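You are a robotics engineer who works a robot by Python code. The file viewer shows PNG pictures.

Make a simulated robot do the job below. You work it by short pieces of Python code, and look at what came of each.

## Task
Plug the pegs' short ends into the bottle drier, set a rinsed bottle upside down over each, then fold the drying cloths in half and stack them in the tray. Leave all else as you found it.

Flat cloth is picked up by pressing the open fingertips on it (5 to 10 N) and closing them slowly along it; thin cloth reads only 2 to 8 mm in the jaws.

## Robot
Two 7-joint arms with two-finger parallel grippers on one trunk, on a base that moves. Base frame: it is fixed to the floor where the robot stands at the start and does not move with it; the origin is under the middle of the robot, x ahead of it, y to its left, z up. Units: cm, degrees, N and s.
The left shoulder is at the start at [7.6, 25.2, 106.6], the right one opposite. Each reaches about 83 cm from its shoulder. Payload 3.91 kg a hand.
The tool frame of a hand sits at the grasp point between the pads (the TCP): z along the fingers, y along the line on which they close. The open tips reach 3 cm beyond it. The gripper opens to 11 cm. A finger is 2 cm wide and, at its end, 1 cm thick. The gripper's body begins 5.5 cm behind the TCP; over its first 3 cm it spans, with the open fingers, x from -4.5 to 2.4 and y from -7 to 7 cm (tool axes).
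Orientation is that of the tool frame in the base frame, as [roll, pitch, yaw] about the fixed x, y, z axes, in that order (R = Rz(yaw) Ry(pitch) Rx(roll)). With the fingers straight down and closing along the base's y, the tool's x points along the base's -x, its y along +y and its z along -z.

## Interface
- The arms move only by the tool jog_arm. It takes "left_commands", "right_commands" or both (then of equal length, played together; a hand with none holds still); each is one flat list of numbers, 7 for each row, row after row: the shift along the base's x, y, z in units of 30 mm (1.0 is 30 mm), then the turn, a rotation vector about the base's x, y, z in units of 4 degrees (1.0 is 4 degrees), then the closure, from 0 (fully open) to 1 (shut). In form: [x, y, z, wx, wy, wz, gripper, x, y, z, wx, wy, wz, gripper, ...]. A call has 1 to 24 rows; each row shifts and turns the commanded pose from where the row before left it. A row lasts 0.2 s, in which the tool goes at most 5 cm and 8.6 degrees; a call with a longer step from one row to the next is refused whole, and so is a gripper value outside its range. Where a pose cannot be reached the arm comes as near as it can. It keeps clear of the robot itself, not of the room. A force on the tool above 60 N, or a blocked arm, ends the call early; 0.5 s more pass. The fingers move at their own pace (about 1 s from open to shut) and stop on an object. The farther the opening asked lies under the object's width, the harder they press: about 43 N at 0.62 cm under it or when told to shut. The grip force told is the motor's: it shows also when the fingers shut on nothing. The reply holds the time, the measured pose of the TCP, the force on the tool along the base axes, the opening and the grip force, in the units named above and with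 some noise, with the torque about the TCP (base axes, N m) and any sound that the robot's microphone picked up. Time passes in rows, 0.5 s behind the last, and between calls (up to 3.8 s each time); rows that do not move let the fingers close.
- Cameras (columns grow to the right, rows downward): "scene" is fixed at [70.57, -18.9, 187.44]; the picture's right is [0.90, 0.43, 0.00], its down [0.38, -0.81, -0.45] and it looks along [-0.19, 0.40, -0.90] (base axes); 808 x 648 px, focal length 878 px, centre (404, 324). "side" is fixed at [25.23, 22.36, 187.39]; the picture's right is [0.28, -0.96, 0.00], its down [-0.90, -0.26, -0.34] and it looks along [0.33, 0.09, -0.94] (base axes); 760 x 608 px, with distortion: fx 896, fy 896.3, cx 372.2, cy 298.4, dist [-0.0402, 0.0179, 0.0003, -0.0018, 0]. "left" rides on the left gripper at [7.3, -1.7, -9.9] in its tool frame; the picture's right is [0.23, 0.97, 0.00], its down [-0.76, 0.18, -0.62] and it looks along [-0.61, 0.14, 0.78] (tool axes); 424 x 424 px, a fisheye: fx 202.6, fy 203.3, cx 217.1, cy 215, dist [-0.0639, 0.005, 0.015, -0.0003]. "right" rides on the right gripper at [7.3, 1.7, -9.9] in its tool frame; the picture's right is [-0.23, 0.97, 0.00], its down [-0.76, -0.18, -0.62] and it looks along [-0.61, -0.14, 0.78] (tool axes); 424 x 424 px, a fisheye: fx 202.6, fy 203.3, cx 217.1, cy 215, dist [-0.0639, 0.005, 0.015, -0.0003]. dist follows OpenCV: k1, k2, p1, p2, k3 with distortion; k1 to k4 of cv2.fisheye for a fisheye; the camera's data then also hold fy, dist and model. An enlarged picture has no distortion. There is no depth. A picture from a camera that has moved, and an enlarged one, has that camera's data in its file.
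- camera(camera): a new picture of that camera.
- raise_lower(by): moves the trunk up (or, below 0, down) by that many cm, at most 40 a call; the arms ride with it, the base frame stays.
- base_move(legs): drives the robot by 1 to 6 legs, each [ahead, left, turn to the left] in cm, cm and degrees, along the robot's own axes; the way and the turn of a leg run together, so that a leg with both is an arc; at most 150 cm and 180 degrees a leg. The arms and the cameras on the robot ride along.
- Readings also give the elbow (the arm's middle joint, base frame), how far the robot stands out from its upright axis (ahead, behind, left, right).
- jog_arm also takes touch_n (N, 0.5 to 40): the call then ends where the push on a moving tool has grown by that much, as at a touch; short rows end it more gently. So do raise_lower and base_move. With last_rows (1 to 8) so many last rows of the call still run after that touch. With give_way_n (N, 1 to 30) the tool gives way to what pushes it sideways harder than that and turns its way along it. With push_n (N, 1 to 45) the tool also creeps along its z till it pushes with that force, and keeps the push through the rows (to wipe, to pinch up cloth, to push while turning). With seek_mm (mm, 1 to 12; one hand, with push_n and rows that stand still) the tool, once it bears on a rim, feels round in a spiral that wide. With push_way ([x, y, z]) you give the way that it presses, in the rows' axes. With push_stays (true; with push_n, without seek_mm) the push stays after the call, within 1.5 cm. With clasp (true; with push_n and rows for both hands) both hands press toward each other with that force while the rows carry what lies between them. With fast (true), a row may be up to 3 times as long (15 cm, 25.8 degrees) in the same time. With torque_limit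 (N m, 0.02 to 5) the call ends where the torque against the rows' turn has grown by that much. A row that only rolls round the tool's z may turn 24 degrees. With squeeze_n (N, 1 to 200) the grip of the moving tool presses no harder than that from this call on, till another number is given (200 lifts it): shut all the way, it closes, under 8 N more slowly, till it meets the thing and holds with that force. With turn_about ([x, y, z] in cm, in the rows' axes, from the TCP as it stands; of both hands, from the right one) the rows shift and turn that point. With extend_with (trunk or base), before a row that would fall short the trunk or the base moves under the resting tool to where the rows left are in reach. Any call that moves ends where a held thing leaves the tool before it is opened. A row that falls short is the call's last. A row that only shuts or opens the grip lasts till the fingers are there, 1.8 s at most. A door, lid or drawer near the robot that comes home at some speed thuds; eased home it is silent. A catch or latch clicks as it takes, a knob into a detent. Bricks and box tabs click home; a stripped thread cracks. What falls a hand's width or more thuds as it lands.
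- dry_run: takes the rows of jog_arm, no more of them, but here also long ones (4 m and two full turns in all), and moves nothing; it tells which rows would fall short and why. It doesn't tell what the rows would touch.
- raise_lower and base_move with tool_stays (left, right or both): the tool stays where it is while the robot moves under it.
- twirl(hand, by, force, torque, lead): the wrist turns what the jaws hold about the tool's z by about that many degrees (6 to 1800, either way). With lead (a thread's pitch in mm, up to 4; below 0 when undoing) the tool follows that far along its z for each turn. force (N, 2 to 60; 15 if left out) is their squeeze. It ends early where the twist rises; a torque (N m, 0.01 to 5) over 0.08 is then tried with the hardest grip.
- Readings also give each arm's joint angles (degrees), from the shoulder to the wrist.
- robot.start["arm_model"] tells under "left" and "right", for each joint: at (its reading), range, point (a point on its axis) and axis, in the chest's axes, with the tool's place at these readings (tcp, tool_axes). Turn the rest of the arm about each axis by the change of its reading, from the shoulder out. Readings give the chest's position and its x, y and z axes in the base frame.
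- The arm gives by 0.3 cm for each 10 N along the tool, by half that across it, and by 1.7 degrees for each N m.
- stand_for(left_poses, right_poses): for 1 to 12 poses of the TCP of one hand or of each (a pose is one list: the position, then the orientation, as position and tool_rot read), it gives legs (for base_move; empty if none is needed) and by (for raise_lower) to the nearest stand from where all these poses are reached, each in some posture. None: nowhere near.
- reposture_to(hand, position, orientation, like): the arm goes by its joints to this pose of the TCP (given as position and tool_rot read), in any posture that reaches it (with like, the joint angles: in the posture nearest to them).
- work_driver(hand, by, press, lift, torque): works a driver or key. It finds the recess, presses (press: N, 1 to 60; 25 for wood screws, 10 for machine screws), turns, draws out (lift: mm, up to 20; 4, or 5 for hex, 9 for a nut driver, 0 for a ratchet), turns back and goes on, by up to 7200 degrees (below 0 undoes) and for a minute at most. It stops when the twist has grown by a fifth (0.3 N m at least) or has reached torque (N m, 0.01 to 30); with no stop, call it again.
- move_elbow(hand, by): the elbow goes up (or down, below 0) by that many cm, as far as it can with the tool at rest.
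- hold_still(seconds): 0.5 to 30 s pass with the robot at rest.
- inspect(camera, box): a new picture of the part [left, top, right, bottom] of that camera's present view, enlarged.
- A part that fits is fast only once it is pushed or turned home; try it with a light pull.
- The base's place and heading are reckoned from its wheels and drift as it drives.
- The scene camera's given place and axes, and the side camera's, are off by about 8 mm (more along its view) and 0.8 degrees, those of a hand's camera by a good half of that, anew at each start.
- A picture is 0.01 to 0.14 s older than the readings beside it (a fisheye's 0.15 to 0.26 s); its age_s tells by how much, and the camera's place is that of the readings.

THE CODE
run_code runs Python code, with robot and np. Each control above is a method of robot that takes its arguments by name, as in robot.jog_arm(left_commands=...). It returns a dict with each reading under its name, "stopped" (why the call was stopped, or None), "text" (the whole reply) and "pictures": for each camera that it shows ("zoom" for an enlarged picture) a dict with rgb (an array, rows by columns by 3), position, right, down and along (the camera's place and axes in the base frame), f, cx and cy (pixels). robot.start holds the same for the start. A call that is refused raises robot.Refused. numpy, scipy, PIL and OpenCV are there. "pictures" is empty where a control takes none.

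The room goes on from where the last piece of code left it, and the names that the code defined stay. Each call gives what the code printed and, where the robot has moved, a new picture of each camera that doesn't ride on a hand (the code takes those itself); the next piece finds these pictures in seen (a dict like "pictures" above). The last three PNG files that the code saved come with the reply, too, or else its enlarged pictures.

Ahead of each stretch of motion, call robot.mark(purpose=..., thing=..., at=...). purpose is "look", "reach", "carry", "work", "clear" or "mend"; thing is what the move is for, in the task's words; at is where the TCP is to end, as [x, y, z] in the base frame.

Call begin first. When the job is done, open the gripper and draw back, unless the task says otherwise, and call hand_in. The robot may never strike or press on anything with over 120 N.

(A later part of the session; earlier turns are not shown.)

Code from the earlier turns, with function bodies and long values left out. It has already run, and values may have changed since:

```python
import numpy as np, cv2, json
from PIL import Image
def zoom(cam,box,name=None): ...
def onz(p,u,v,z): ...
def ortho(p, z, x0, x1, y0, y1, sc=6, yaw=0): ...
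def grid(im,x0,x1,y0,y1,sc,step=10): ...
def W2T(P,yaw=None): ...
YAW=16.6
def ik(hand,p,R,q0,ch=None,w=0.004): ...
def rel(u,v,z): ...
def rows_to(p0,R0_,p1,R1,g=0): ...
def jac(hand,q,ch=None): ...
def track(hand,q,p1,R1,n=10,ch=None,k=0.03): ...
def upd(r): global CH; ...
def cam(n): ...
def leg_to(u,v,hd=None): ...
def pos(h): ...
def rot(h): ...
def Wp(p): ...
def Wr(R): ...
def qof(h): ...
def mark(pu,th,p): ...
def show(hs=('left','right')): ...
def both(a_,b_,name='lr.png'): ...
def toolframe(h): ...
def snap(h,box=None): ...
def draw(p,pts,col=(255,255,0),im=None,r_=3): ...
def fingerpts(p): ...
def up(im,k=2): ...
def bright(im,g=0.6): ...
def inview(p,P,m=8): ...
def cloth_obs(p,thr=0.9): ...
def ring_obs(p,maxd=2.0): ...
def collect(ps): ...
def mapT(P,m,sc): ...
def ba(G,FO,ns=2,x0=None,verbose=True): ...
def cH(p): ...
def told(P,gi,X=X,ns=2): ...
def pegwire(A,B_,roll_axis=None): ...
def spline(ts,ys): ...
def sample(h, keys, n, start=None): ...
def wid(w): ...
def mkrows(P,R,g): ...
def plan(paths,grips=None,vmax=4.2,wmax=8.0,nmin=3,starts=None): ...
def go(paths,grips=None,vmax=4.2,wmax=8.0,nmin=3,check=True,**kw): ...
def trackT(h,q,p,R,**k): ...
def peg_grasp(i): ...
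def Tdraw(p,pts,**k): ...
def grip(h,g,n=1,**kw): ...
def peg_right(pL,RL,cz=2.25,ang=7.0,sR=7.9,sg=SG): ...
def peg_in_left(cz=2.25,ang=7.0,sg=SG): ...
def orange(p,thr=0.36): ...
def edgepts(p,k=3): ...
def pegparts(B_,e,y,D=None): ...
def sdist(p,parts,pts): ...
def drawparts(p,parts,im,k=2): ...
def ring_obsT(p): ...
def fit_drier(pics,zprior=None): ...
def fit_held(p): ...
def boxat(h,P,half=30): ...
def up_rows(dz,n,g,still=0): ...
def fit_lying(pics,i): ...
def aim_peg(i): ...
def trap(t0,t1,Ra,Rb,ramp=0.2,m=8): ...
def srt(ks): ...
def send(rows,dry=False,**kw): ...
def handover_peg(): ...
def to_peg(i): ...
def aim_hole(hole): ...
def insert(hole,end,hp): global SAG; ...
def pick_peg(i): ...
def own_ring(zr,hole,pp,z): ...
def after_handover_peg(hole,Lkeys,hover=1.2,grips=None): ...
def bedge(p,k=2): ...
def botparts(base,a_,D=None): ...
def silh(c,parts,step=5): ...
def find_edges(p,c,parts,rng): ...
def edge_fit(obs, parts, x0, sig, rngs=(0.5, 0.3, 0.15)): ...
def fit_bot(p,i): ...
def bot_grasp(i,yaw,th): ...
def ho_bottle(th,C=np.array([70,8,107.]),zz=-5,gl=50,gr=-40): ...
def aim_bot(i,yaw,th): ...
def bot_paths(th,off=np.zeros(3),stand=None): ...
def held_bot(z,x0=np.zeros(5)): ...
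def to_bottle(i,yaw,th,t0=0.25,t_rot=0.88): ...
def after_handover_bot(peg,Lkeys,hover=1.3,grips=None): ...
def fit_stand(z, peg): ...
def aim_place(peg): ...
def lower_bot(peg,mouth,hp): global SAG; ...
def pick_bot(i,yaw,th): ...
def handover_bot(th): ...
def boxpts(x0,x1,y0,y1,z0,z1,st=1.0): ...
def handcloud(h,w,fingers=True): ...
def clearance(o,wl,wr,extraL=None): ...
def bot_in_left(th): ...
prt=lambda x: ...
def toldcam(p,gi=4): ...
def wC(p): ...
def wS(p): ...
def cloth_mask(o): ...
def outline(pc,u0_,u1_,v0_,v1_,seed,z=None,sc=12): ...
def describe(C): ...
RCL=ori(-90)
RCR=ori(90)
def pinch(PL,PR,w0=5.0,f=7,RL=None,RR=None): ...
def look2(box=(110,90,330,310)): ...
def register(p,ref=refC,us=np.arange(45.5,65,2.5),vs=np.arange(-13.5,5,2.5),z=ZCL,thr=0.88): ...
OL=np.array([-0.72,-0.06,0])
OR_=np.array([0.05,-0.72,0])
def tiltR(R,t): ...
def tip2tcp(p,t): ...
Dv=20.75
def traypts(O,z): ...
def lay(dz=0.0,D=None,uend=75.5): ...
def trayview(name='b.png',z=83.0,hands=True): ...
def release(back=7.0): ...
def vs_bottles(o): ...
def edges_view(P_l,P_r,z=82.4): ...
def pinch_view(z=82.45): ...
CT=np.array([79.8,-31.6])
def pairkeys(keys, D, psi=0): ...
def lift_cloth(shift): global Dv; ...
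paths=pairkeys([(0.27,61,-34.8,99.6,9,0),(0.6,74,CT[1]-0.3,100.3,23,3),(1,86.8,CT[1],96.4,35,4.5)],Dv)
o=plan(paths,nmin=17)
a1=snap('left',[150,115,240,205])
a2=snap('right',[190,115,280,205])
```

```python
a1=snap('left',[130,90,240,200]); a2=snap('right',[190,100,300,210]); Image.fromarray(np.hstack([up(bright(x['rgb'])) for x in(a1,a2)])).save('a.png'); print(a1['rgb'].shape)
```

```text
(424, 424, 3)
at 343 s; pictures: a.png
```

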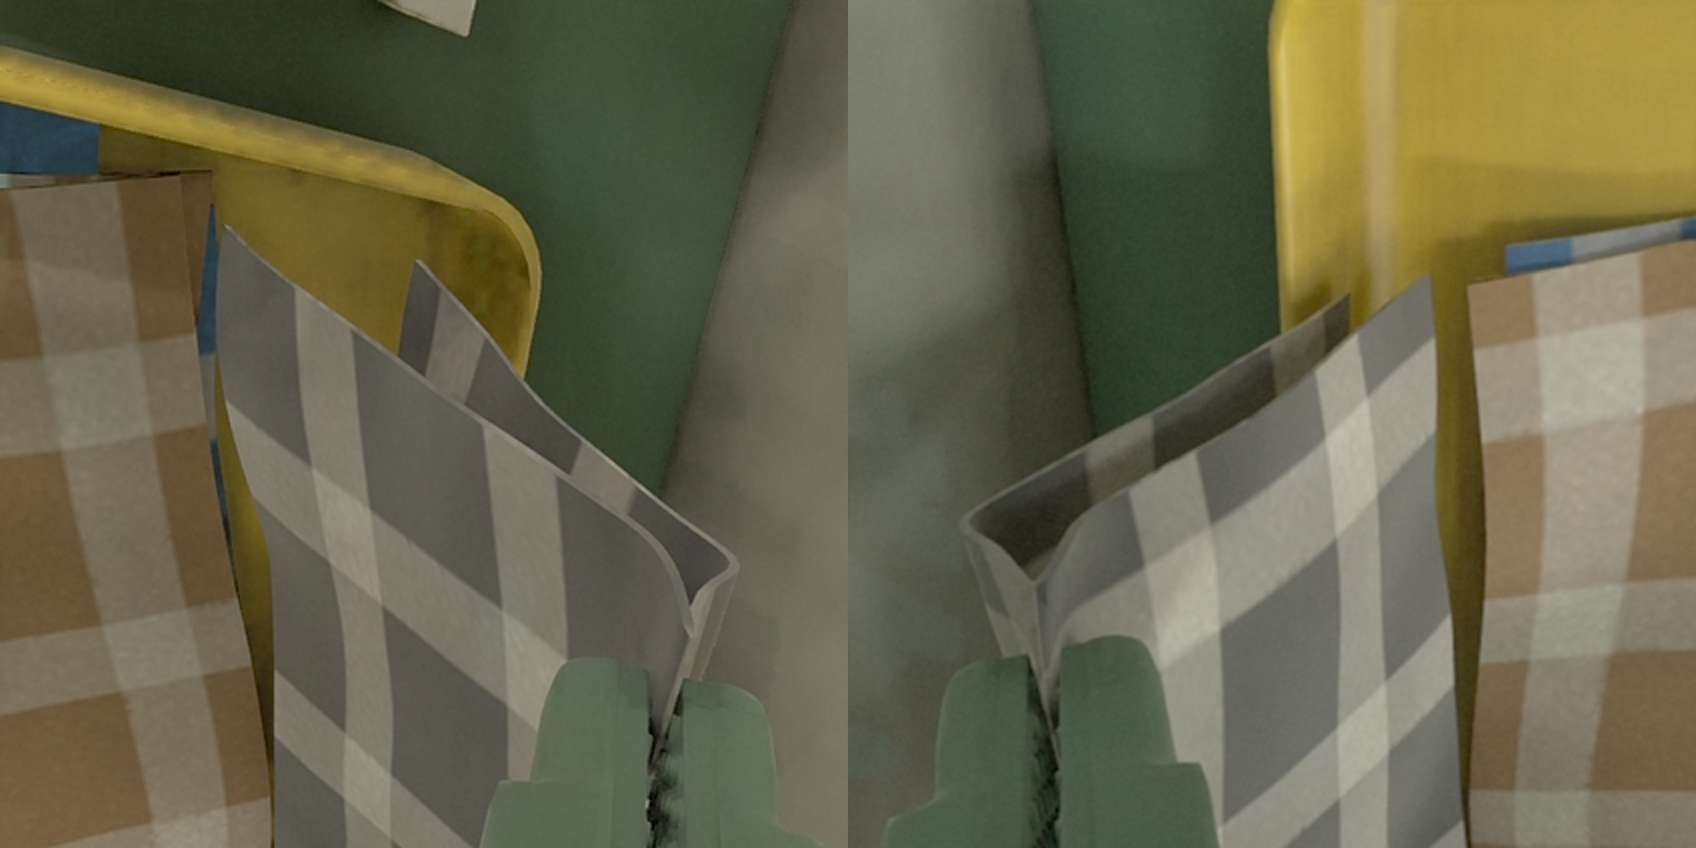

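```python
def pt(a,x,y,z,O): 
    return (W2T(onz(cH(a),x/2,y/2,z))-O).round(2)
for nm,a,x,y,z,O in[('L near',a1,226,226,85.4,OL),('L far',a1,418,261,85.6,OL),('L brown',a1,212,171,83.4,OL),('L near mid',a1,272,700,85.4,OL),('L brown mid',a1,258,700,83.4,OL),
  ('R near',a2,1428-848,273,85.6,OR_),('R far',a2,1349-848,294,85.6,OR_),('R brown',a2,1468-848,285,83.5,OR_)]:
    print(nm,pt(a,x,y,z,O))
```

```text
L near [ 84.63 -18.28  85.4 ]
L far [ 87.68 -18.16  85.6 ]
L brown [ 85.07 -17.89  83.4 ]
L near mid [ 86.07 -26.34  85.4 ]
L brown mid [ 86.62 -27.48  83.4 ]
R near [ 87.42 -42.95  85.6 ]
R far [ 88.77 -42.6   85.6 ]
R brown [ 87.52 -42.11  83.5 ]
at 343 s; pictures: none, as the robot has not moved
```

```python
paths=pairkeys([(0.2,86.45,CT[1],94.35,35),(0.45,83.05,CT[1],92.3,35),(0.72,79.2,CT[1],88.7,35),(1,75.15,CT[1],85.2,35)],Dv,psi=4.5)
mark('work','drying cloth',paths['right'][-1][1])
go(paths,nmin=18); show()
look2((150,110,290,250)); trayview()
```

```text
left [ 71.91 -21.97  87.65] z [ 0.57  0.05 -0.82] w 0.22 gf 43.0 F [ 0.57 -0.17 -0.5 ] q [ 108.   10. -101.  100.   45.  -85.   11.] el [ 59.   7. 110.]
right [ 74.24 -42.97  87.65] z [ 0.57  0.04 -0.82] w 0.22 gf 42.9 F [ 0.44  1.12 -0.5 ] q [ 93.  52. -84. 116.  40. -70. -23.] el [ 48. -70. 106.]
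stopped None chest [ 24.52 -20.87 115.7 ] t 347.4
at 347 s; pictures: scene, side, a.png, b.png
```

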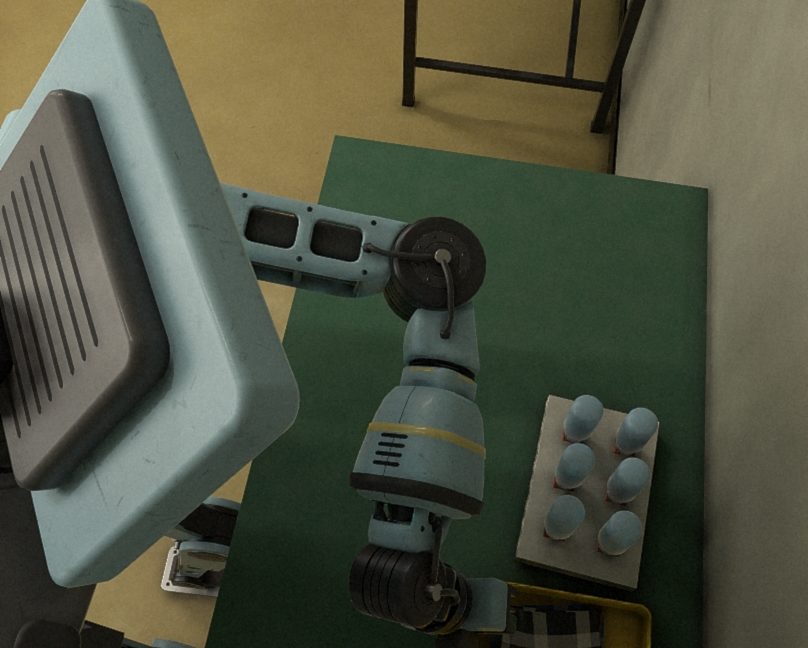

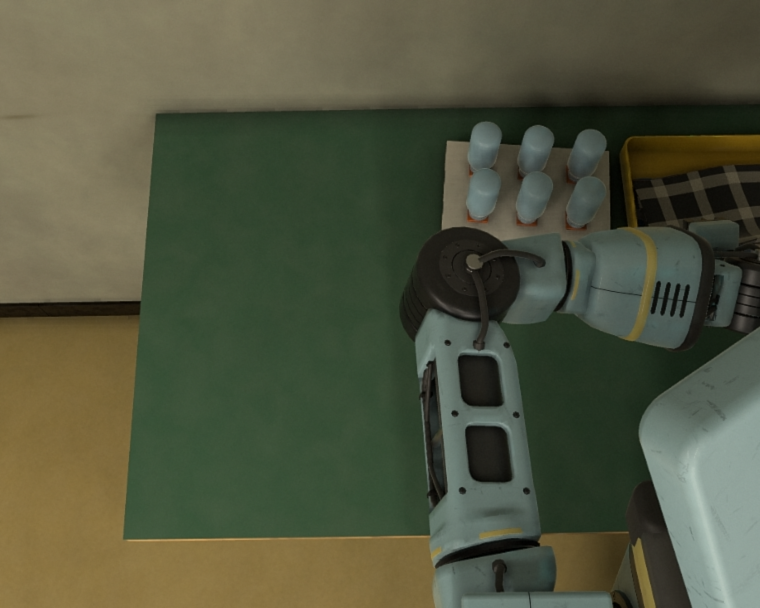

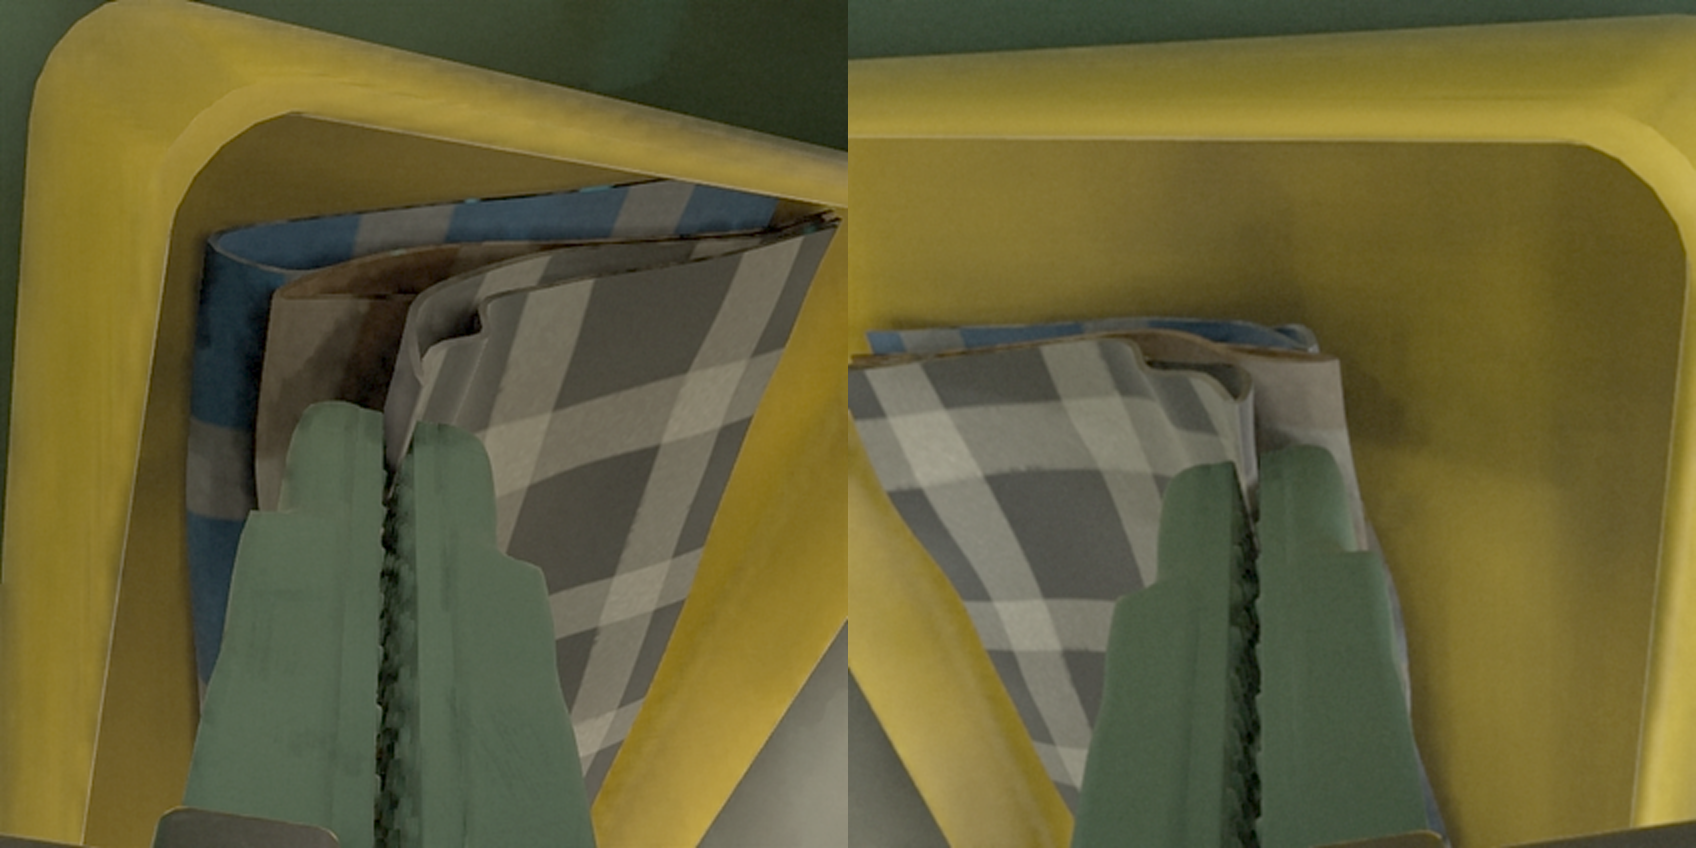

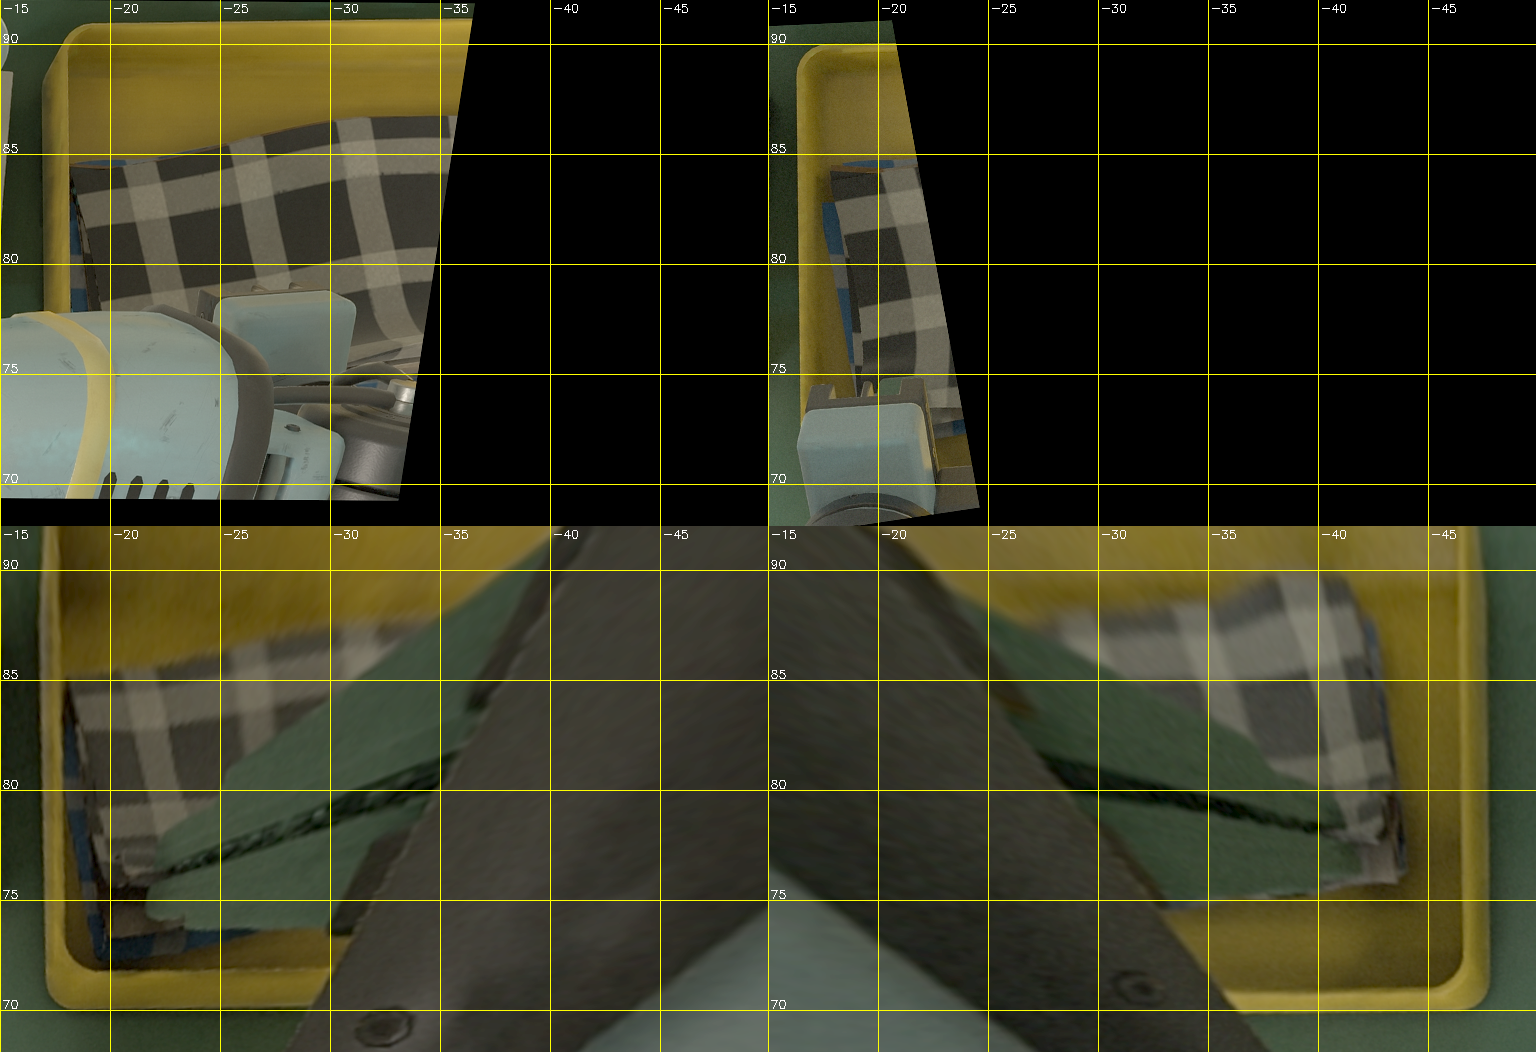

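```python
zt_=rot('left').apply([0,0,1.]); pl,pr=pos('left'),pos('right')
EL=np.array([61,-22.0,100.]); ER=np.array([62,-43.0,100.])
def kk(p,E,R0_,R1): return [(0.19,p+[0,0,0.35],R0_),(0.38,p-zt_*2.5+[-0.3,0,0.3],R0_),(0.6,p-zt_*7+[1.0,0,2.5],None),(1,E,R1)]
paths={'left':kk(pl,EL,rot('left'),RCL),'right':kk(pr,ER,rot('right'),RCR)}
gr={h:[(0,wid(2.4)),(0.65,wid(8))] for h in paths}
o=plan(paths,gr,nmin=19); print(len(o['left'][2]),vs_bottles(o),clearance(o,8,8).min().round(1))
print(np.round(o['left'][0],1).tolist())
print([round(float((P+R.apply([0,0,3]))[2]),1) for P,R in zip(o['left'][0],o['left'][1])])
assert min(vs_bottles(o).values())>2.5
mark('clear','drying cloth',ER)
go(paths,gr,nmin=19); show()
trayview()
a1=snap('left',[200,90,370,260]); a2=snap('right',[70,110,240,280]); Image.fromarray(np.hstack([up(bright(x['rgb'])) for x in(a1,a2)])).save('a.png')
```

```text
19 {'left': np.float64(8.0), 'right': np.float64(26.5)} 12.0
[[71.9, -22.0, 87.6], [71.9, -22.0, 87.7], [71.9, -22.0, 87.8], [71.9, -22.0, 87.9], [71.9, -22.0, 88.1], [71.5, -22.0, 88.5], [70.8, -22.0, 89.1], [70.3, -22.1, 89.8], [69.9, -22.1, 90.9], [69.7, -22.2, 92.4], [69.4, -22.2, 94.1], [69.1, -22.3, 95.5], [68.6, -22.3, 96.4], [67.6, -22.3, 97.2], [66.3, -22.2, 97.9], [64.8, -22.2, 98.6], [63.4, -22.1, 99.2], [62.2, -22.0, 99.6], [61.3, -22.0, 99.9], [61.0, -22.0, 100.0]]
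[85.2, 85.2, 85.3, 85.4, 85.6, 86.0, 86.6, 87.4, 88.4, 89.9, 91.5, 92.8, 93.6, 94.3, 95.0, 95.6, 96.2, 96.6, 96.9, 97.0]
left [ 60.95 -22.03 100.03] z [ 0.  0. -1.] w 7.99 gf 0.0 F [ 0.26 -0.18 -0.3 ] q [ 113.   12.  -80.  105.   90. -100.    3.] el [ 59.   8. 114.]
right [ 62.1  -43.04 100.02] z [ 0. -0. -1.] w 8.05 gf 0.1 F [ 0.06  0.19 -0.1 ] q [ 108.   52.  -73.  123.   92. -102.  -19.] el [ 49. -70. 113.]
stopped None chest [ 24.51 -20.89 115.72] t 351.9
at 352 s; pictures: scene, side, b.png, a.png
```

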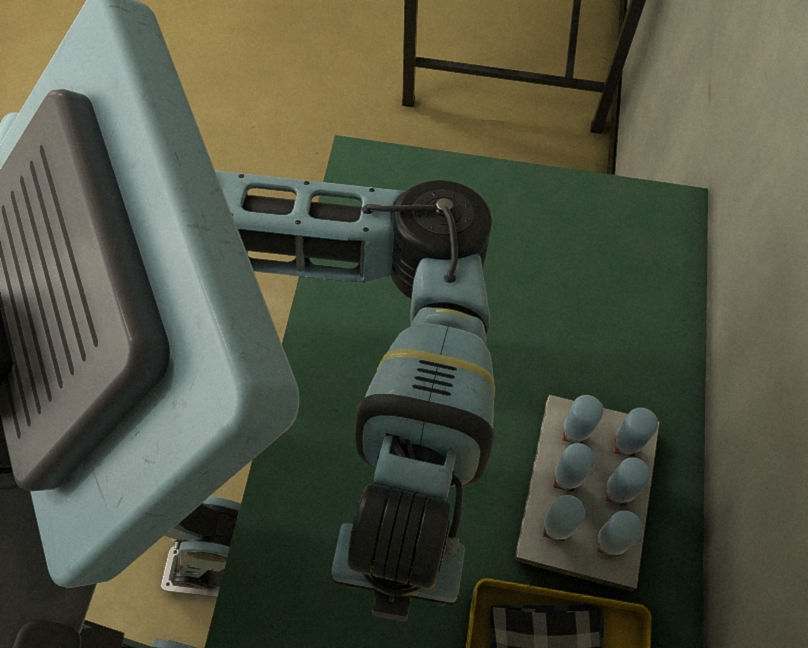

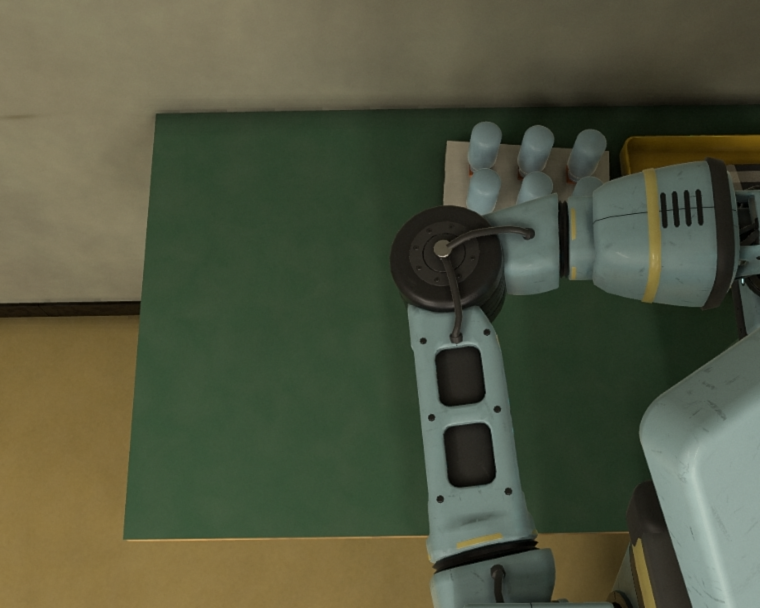

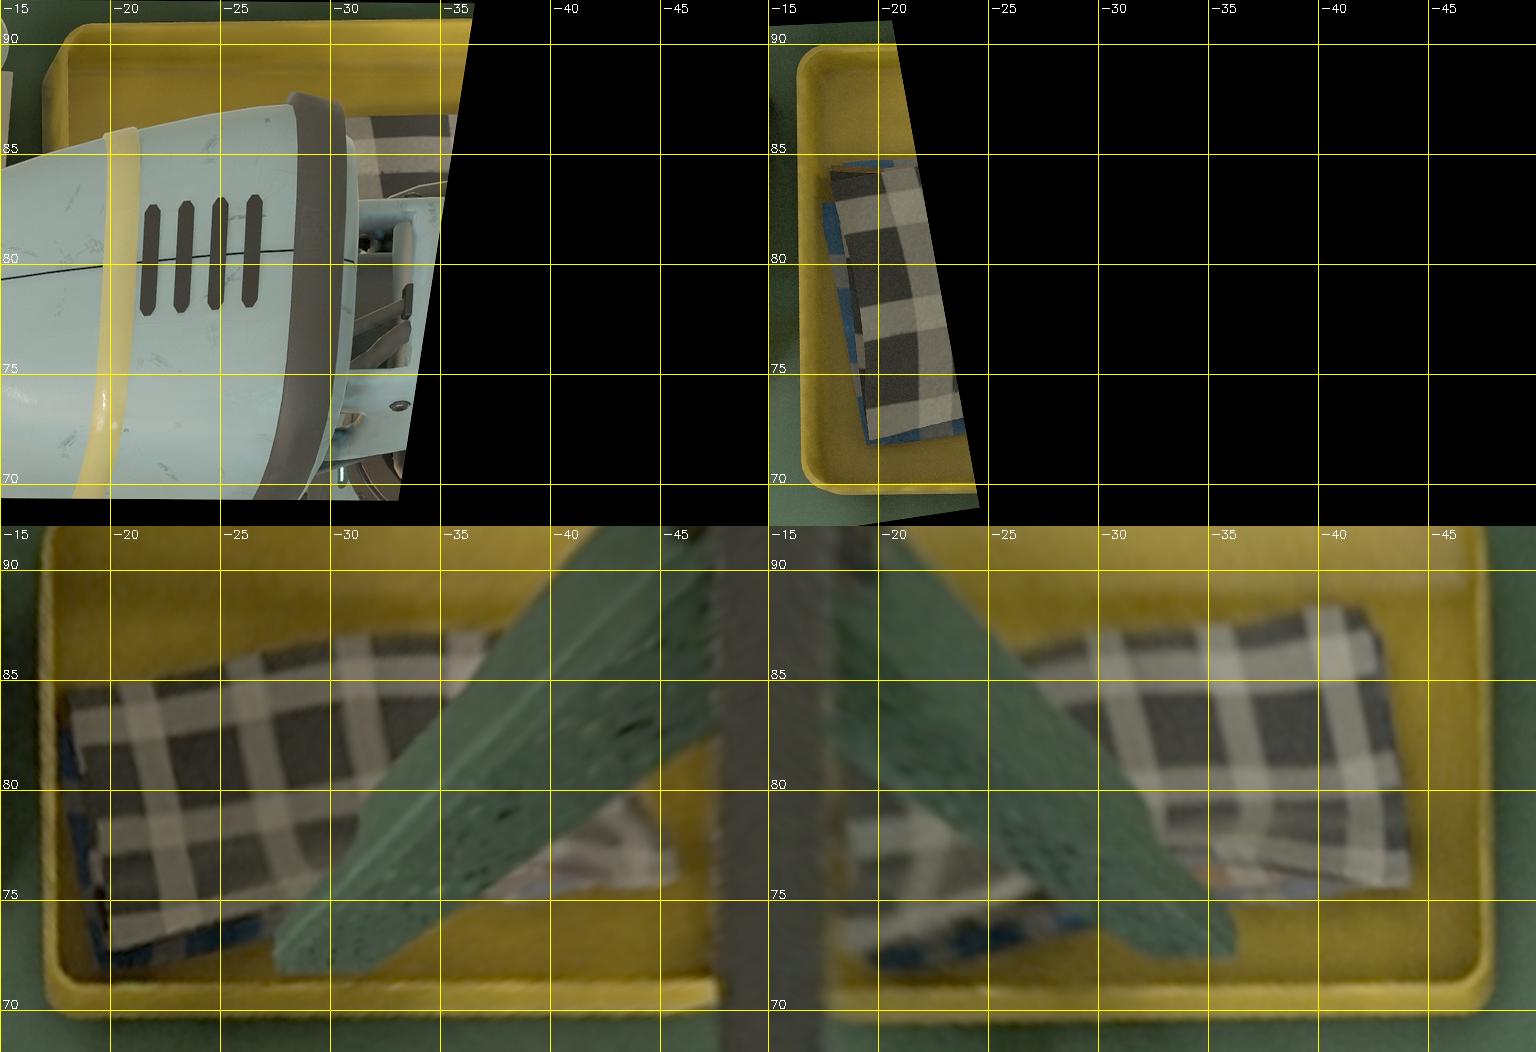

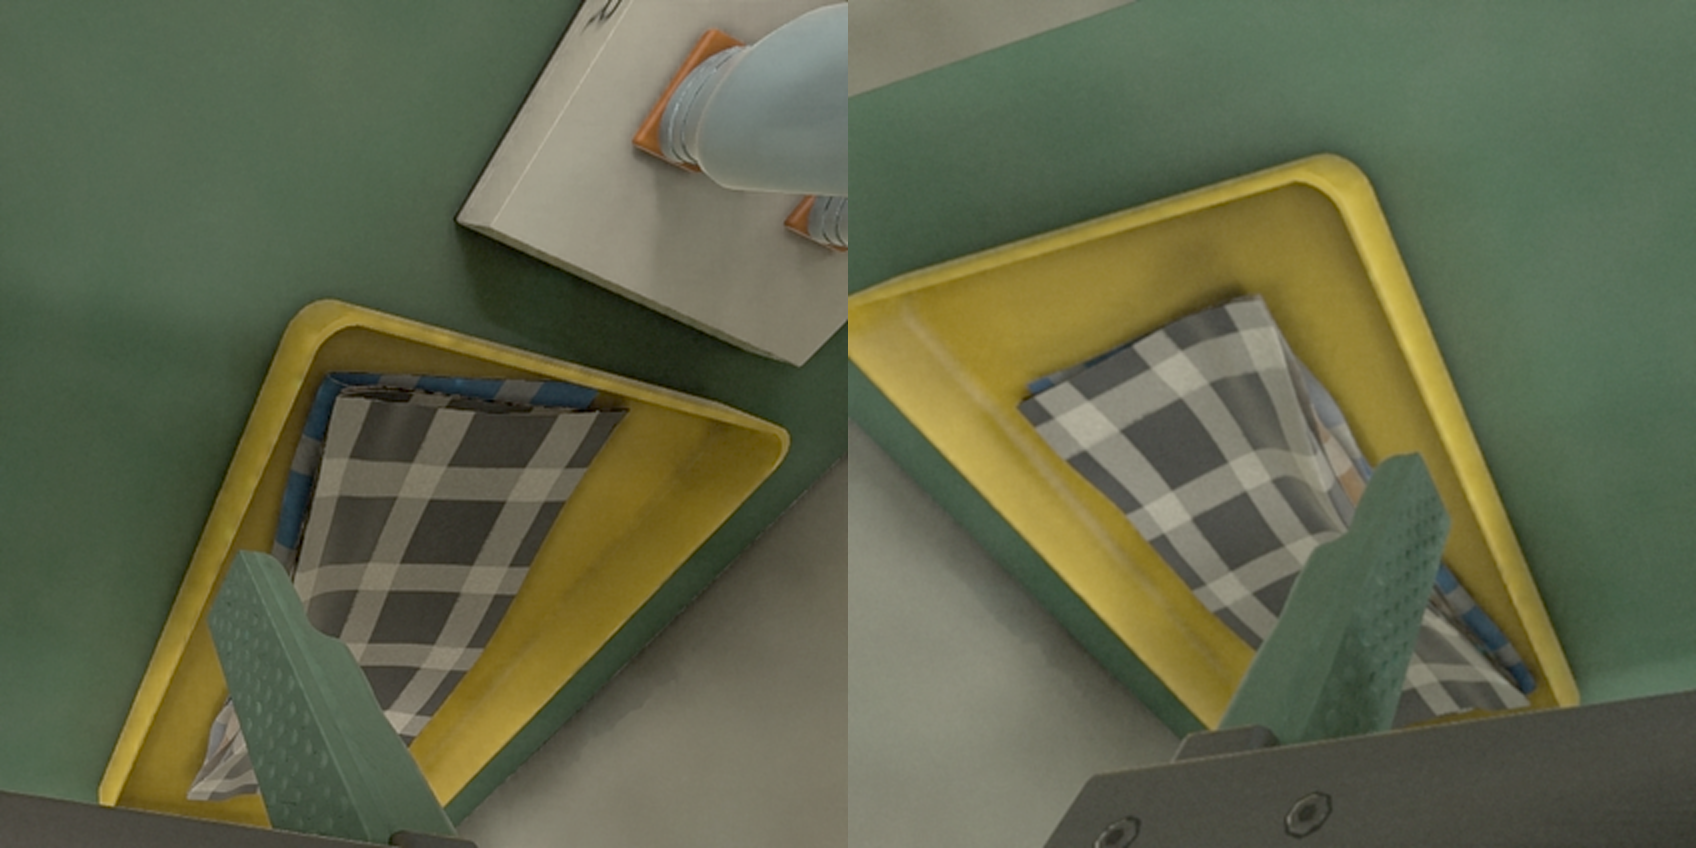

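```python
a1=snap('left',[225,170,315,260]); a2=snap('right',[130,165,220,255]); Image.fromarray(np.hstack([up(bright(x['rgb'])) for x in(a1,a2)])).save('a.png')
z1=zoom('scene',[490,375,690,600]); Image.fromarray(bright(z1['rgb'])).save('b.png')
```

```text
at 352 s; pictures: a.png, b.png
```

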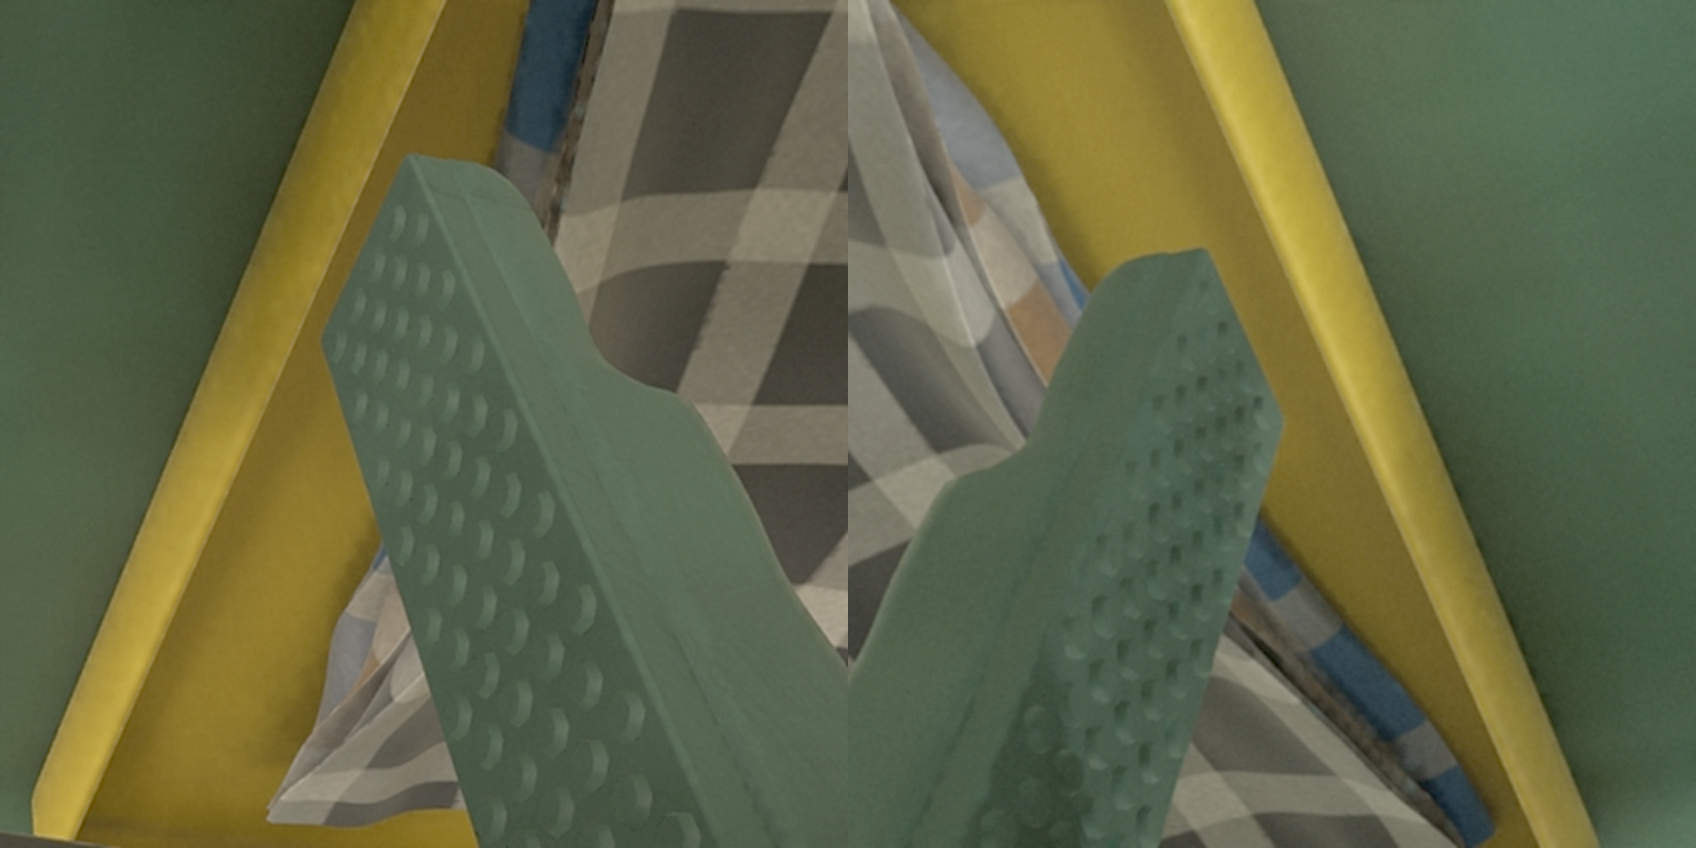

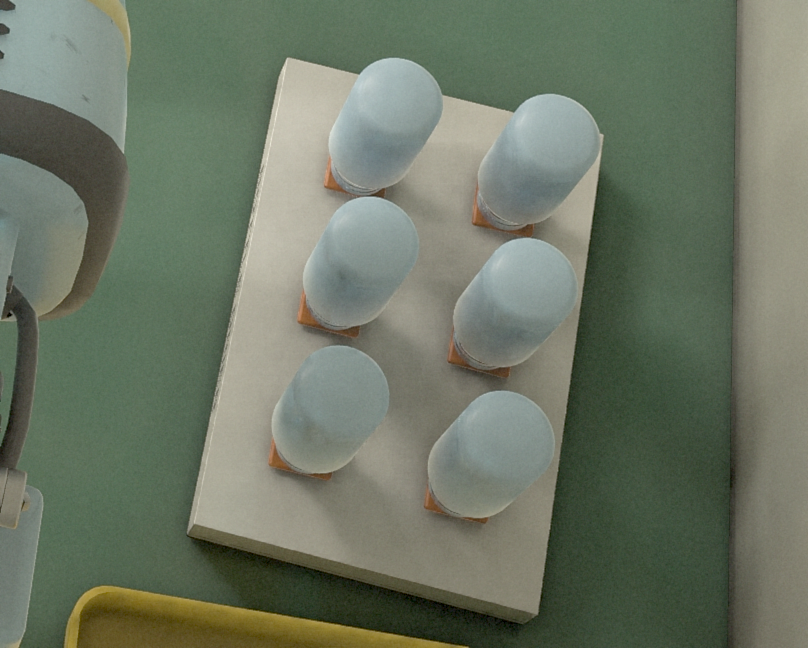

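```python
mark('clear','drying cloth',pos('right'))
rw=np.zeros((2,7)); send({'left':rw,'right':rw}); show()
a1=snap('left',[220,155,320,255]); a2=snap('right',[125,150,225,250]); Image.fromarray(np.hstack([up(bright(x['rgb'])) for x in(a1,a2)])).save('a.png')
B_=(68,92,-50,-15)
ims=[grid(bright(ortho(cH(c),83.8,B_[0]+O[0],B_[1]+O[0],B_[2]+O[1],B_[3]+O[1],24,YAW))[:574,:838],*B_,24,5) for c,O in((a1,OL),(a2,OR_))]
Image.fromarray(np.hstack(ims)).save('b.png')
```

```text
left [ 60.94 -22.03 100.02] z [ 0.  0. -1.] w 10.99 gf 0.0 F [ 0.47  0.17 -0.2 ] q [ 113.   12.  -80.  105.   90. -100.    3.] el [ 59.   8. 114.]
right [ 62.09 -42.97 100.  ] z [ 0.  0. -1.] w 10.99 gf 0.2 F [ 0.19 -0.06 -0.1 ] q [ 108.   52.  -73.  123.   92. -102.  -20.] el [ 49. -70. 113.]
stopped None chest [ 24.52 -20.88 115.72] t 352.6
at 353 s; pictures: scene, side, a.png, b.png
```

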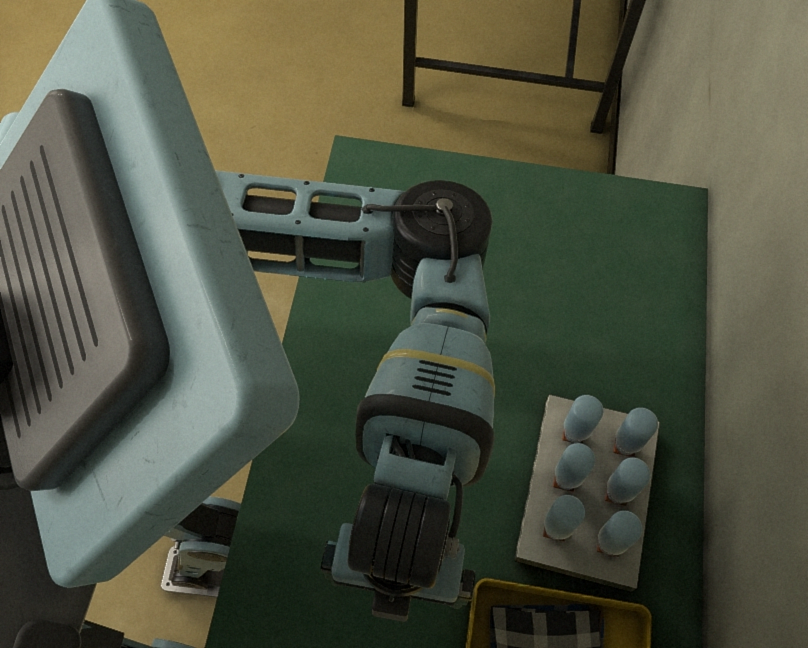

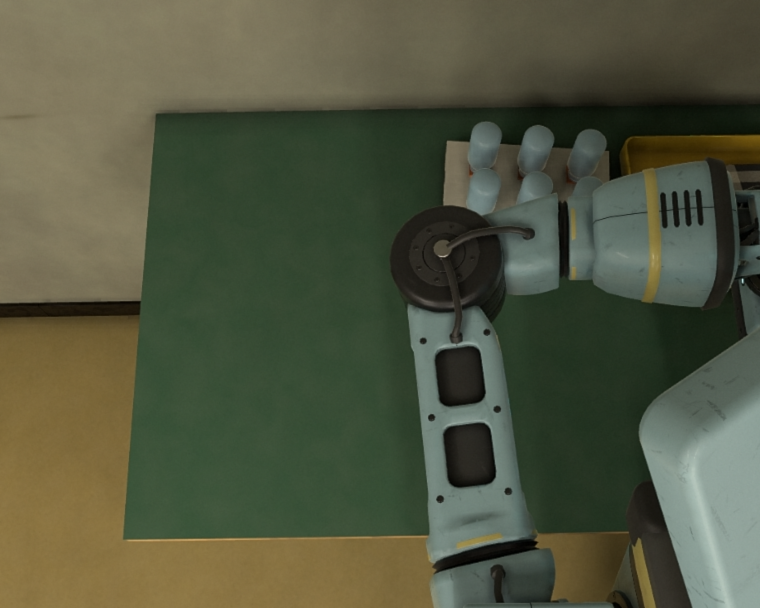

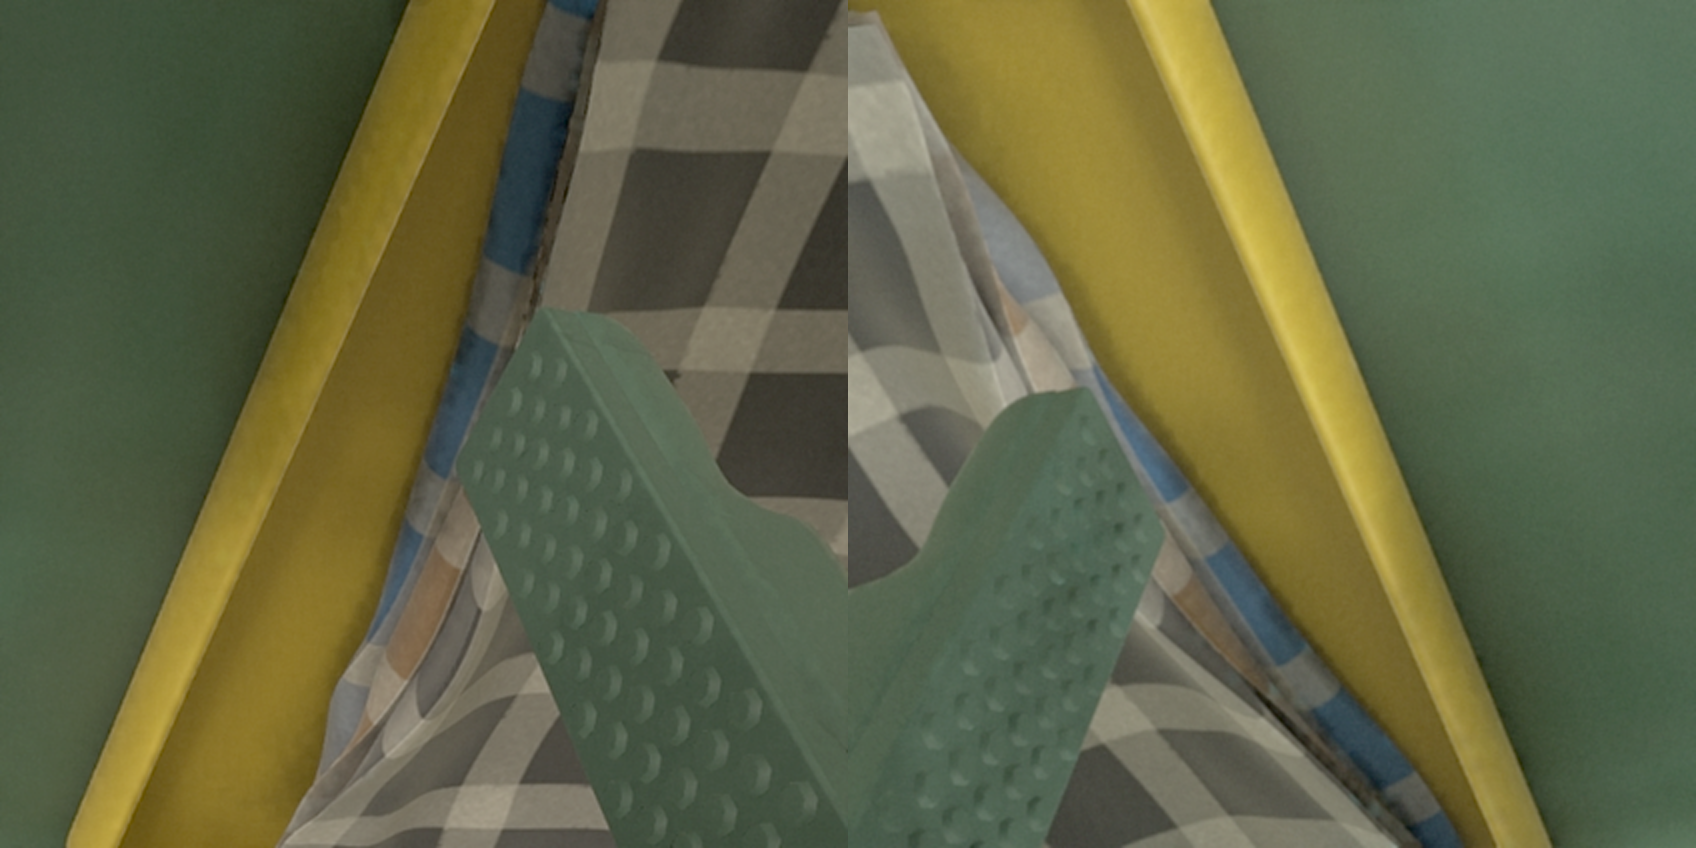

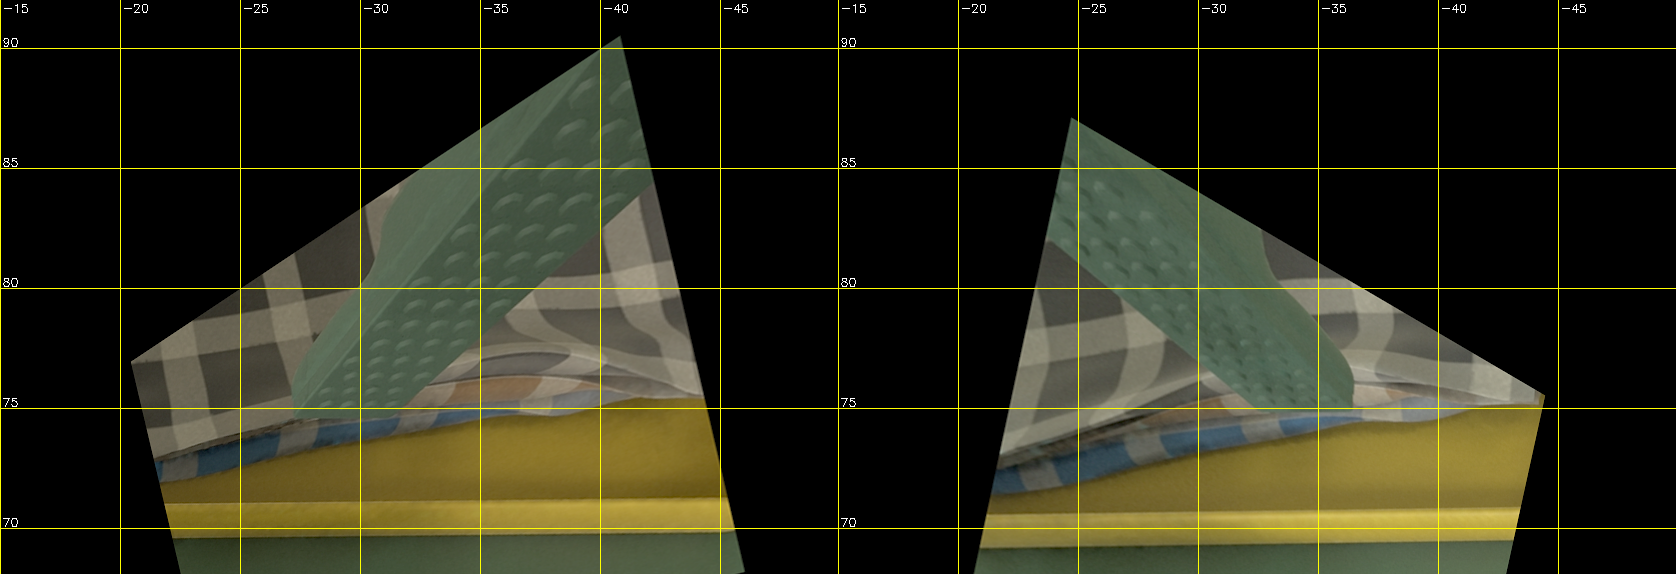

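```python
a1=snap('left',[235,195,305,265]); a2=snap('right',[135,150,205,220])
Image.fromarray(np.hstack([up(bright(x['rgb'])) for x in(a1,a2)])).save('a.png')
B_=(73,82,-45,-33); sc=44; rows=[]
for c,O in((a1,OL),(a2,OR_)):
    rows.append(np.hstack([grid(bright(ortho(cH(c),z,B_[0]+O[0],B_[1]+O[0],B_[2]+O[1],B_[3]+O[1],sc,YAW))[:394,:526],*B_,sc,2) for z in(83.4,84.4,85.4)]))
Image.fromarray(np.vstack(rows)).save('b.png')
```

```text
at 353 s; pictures: a.png, b.png
```

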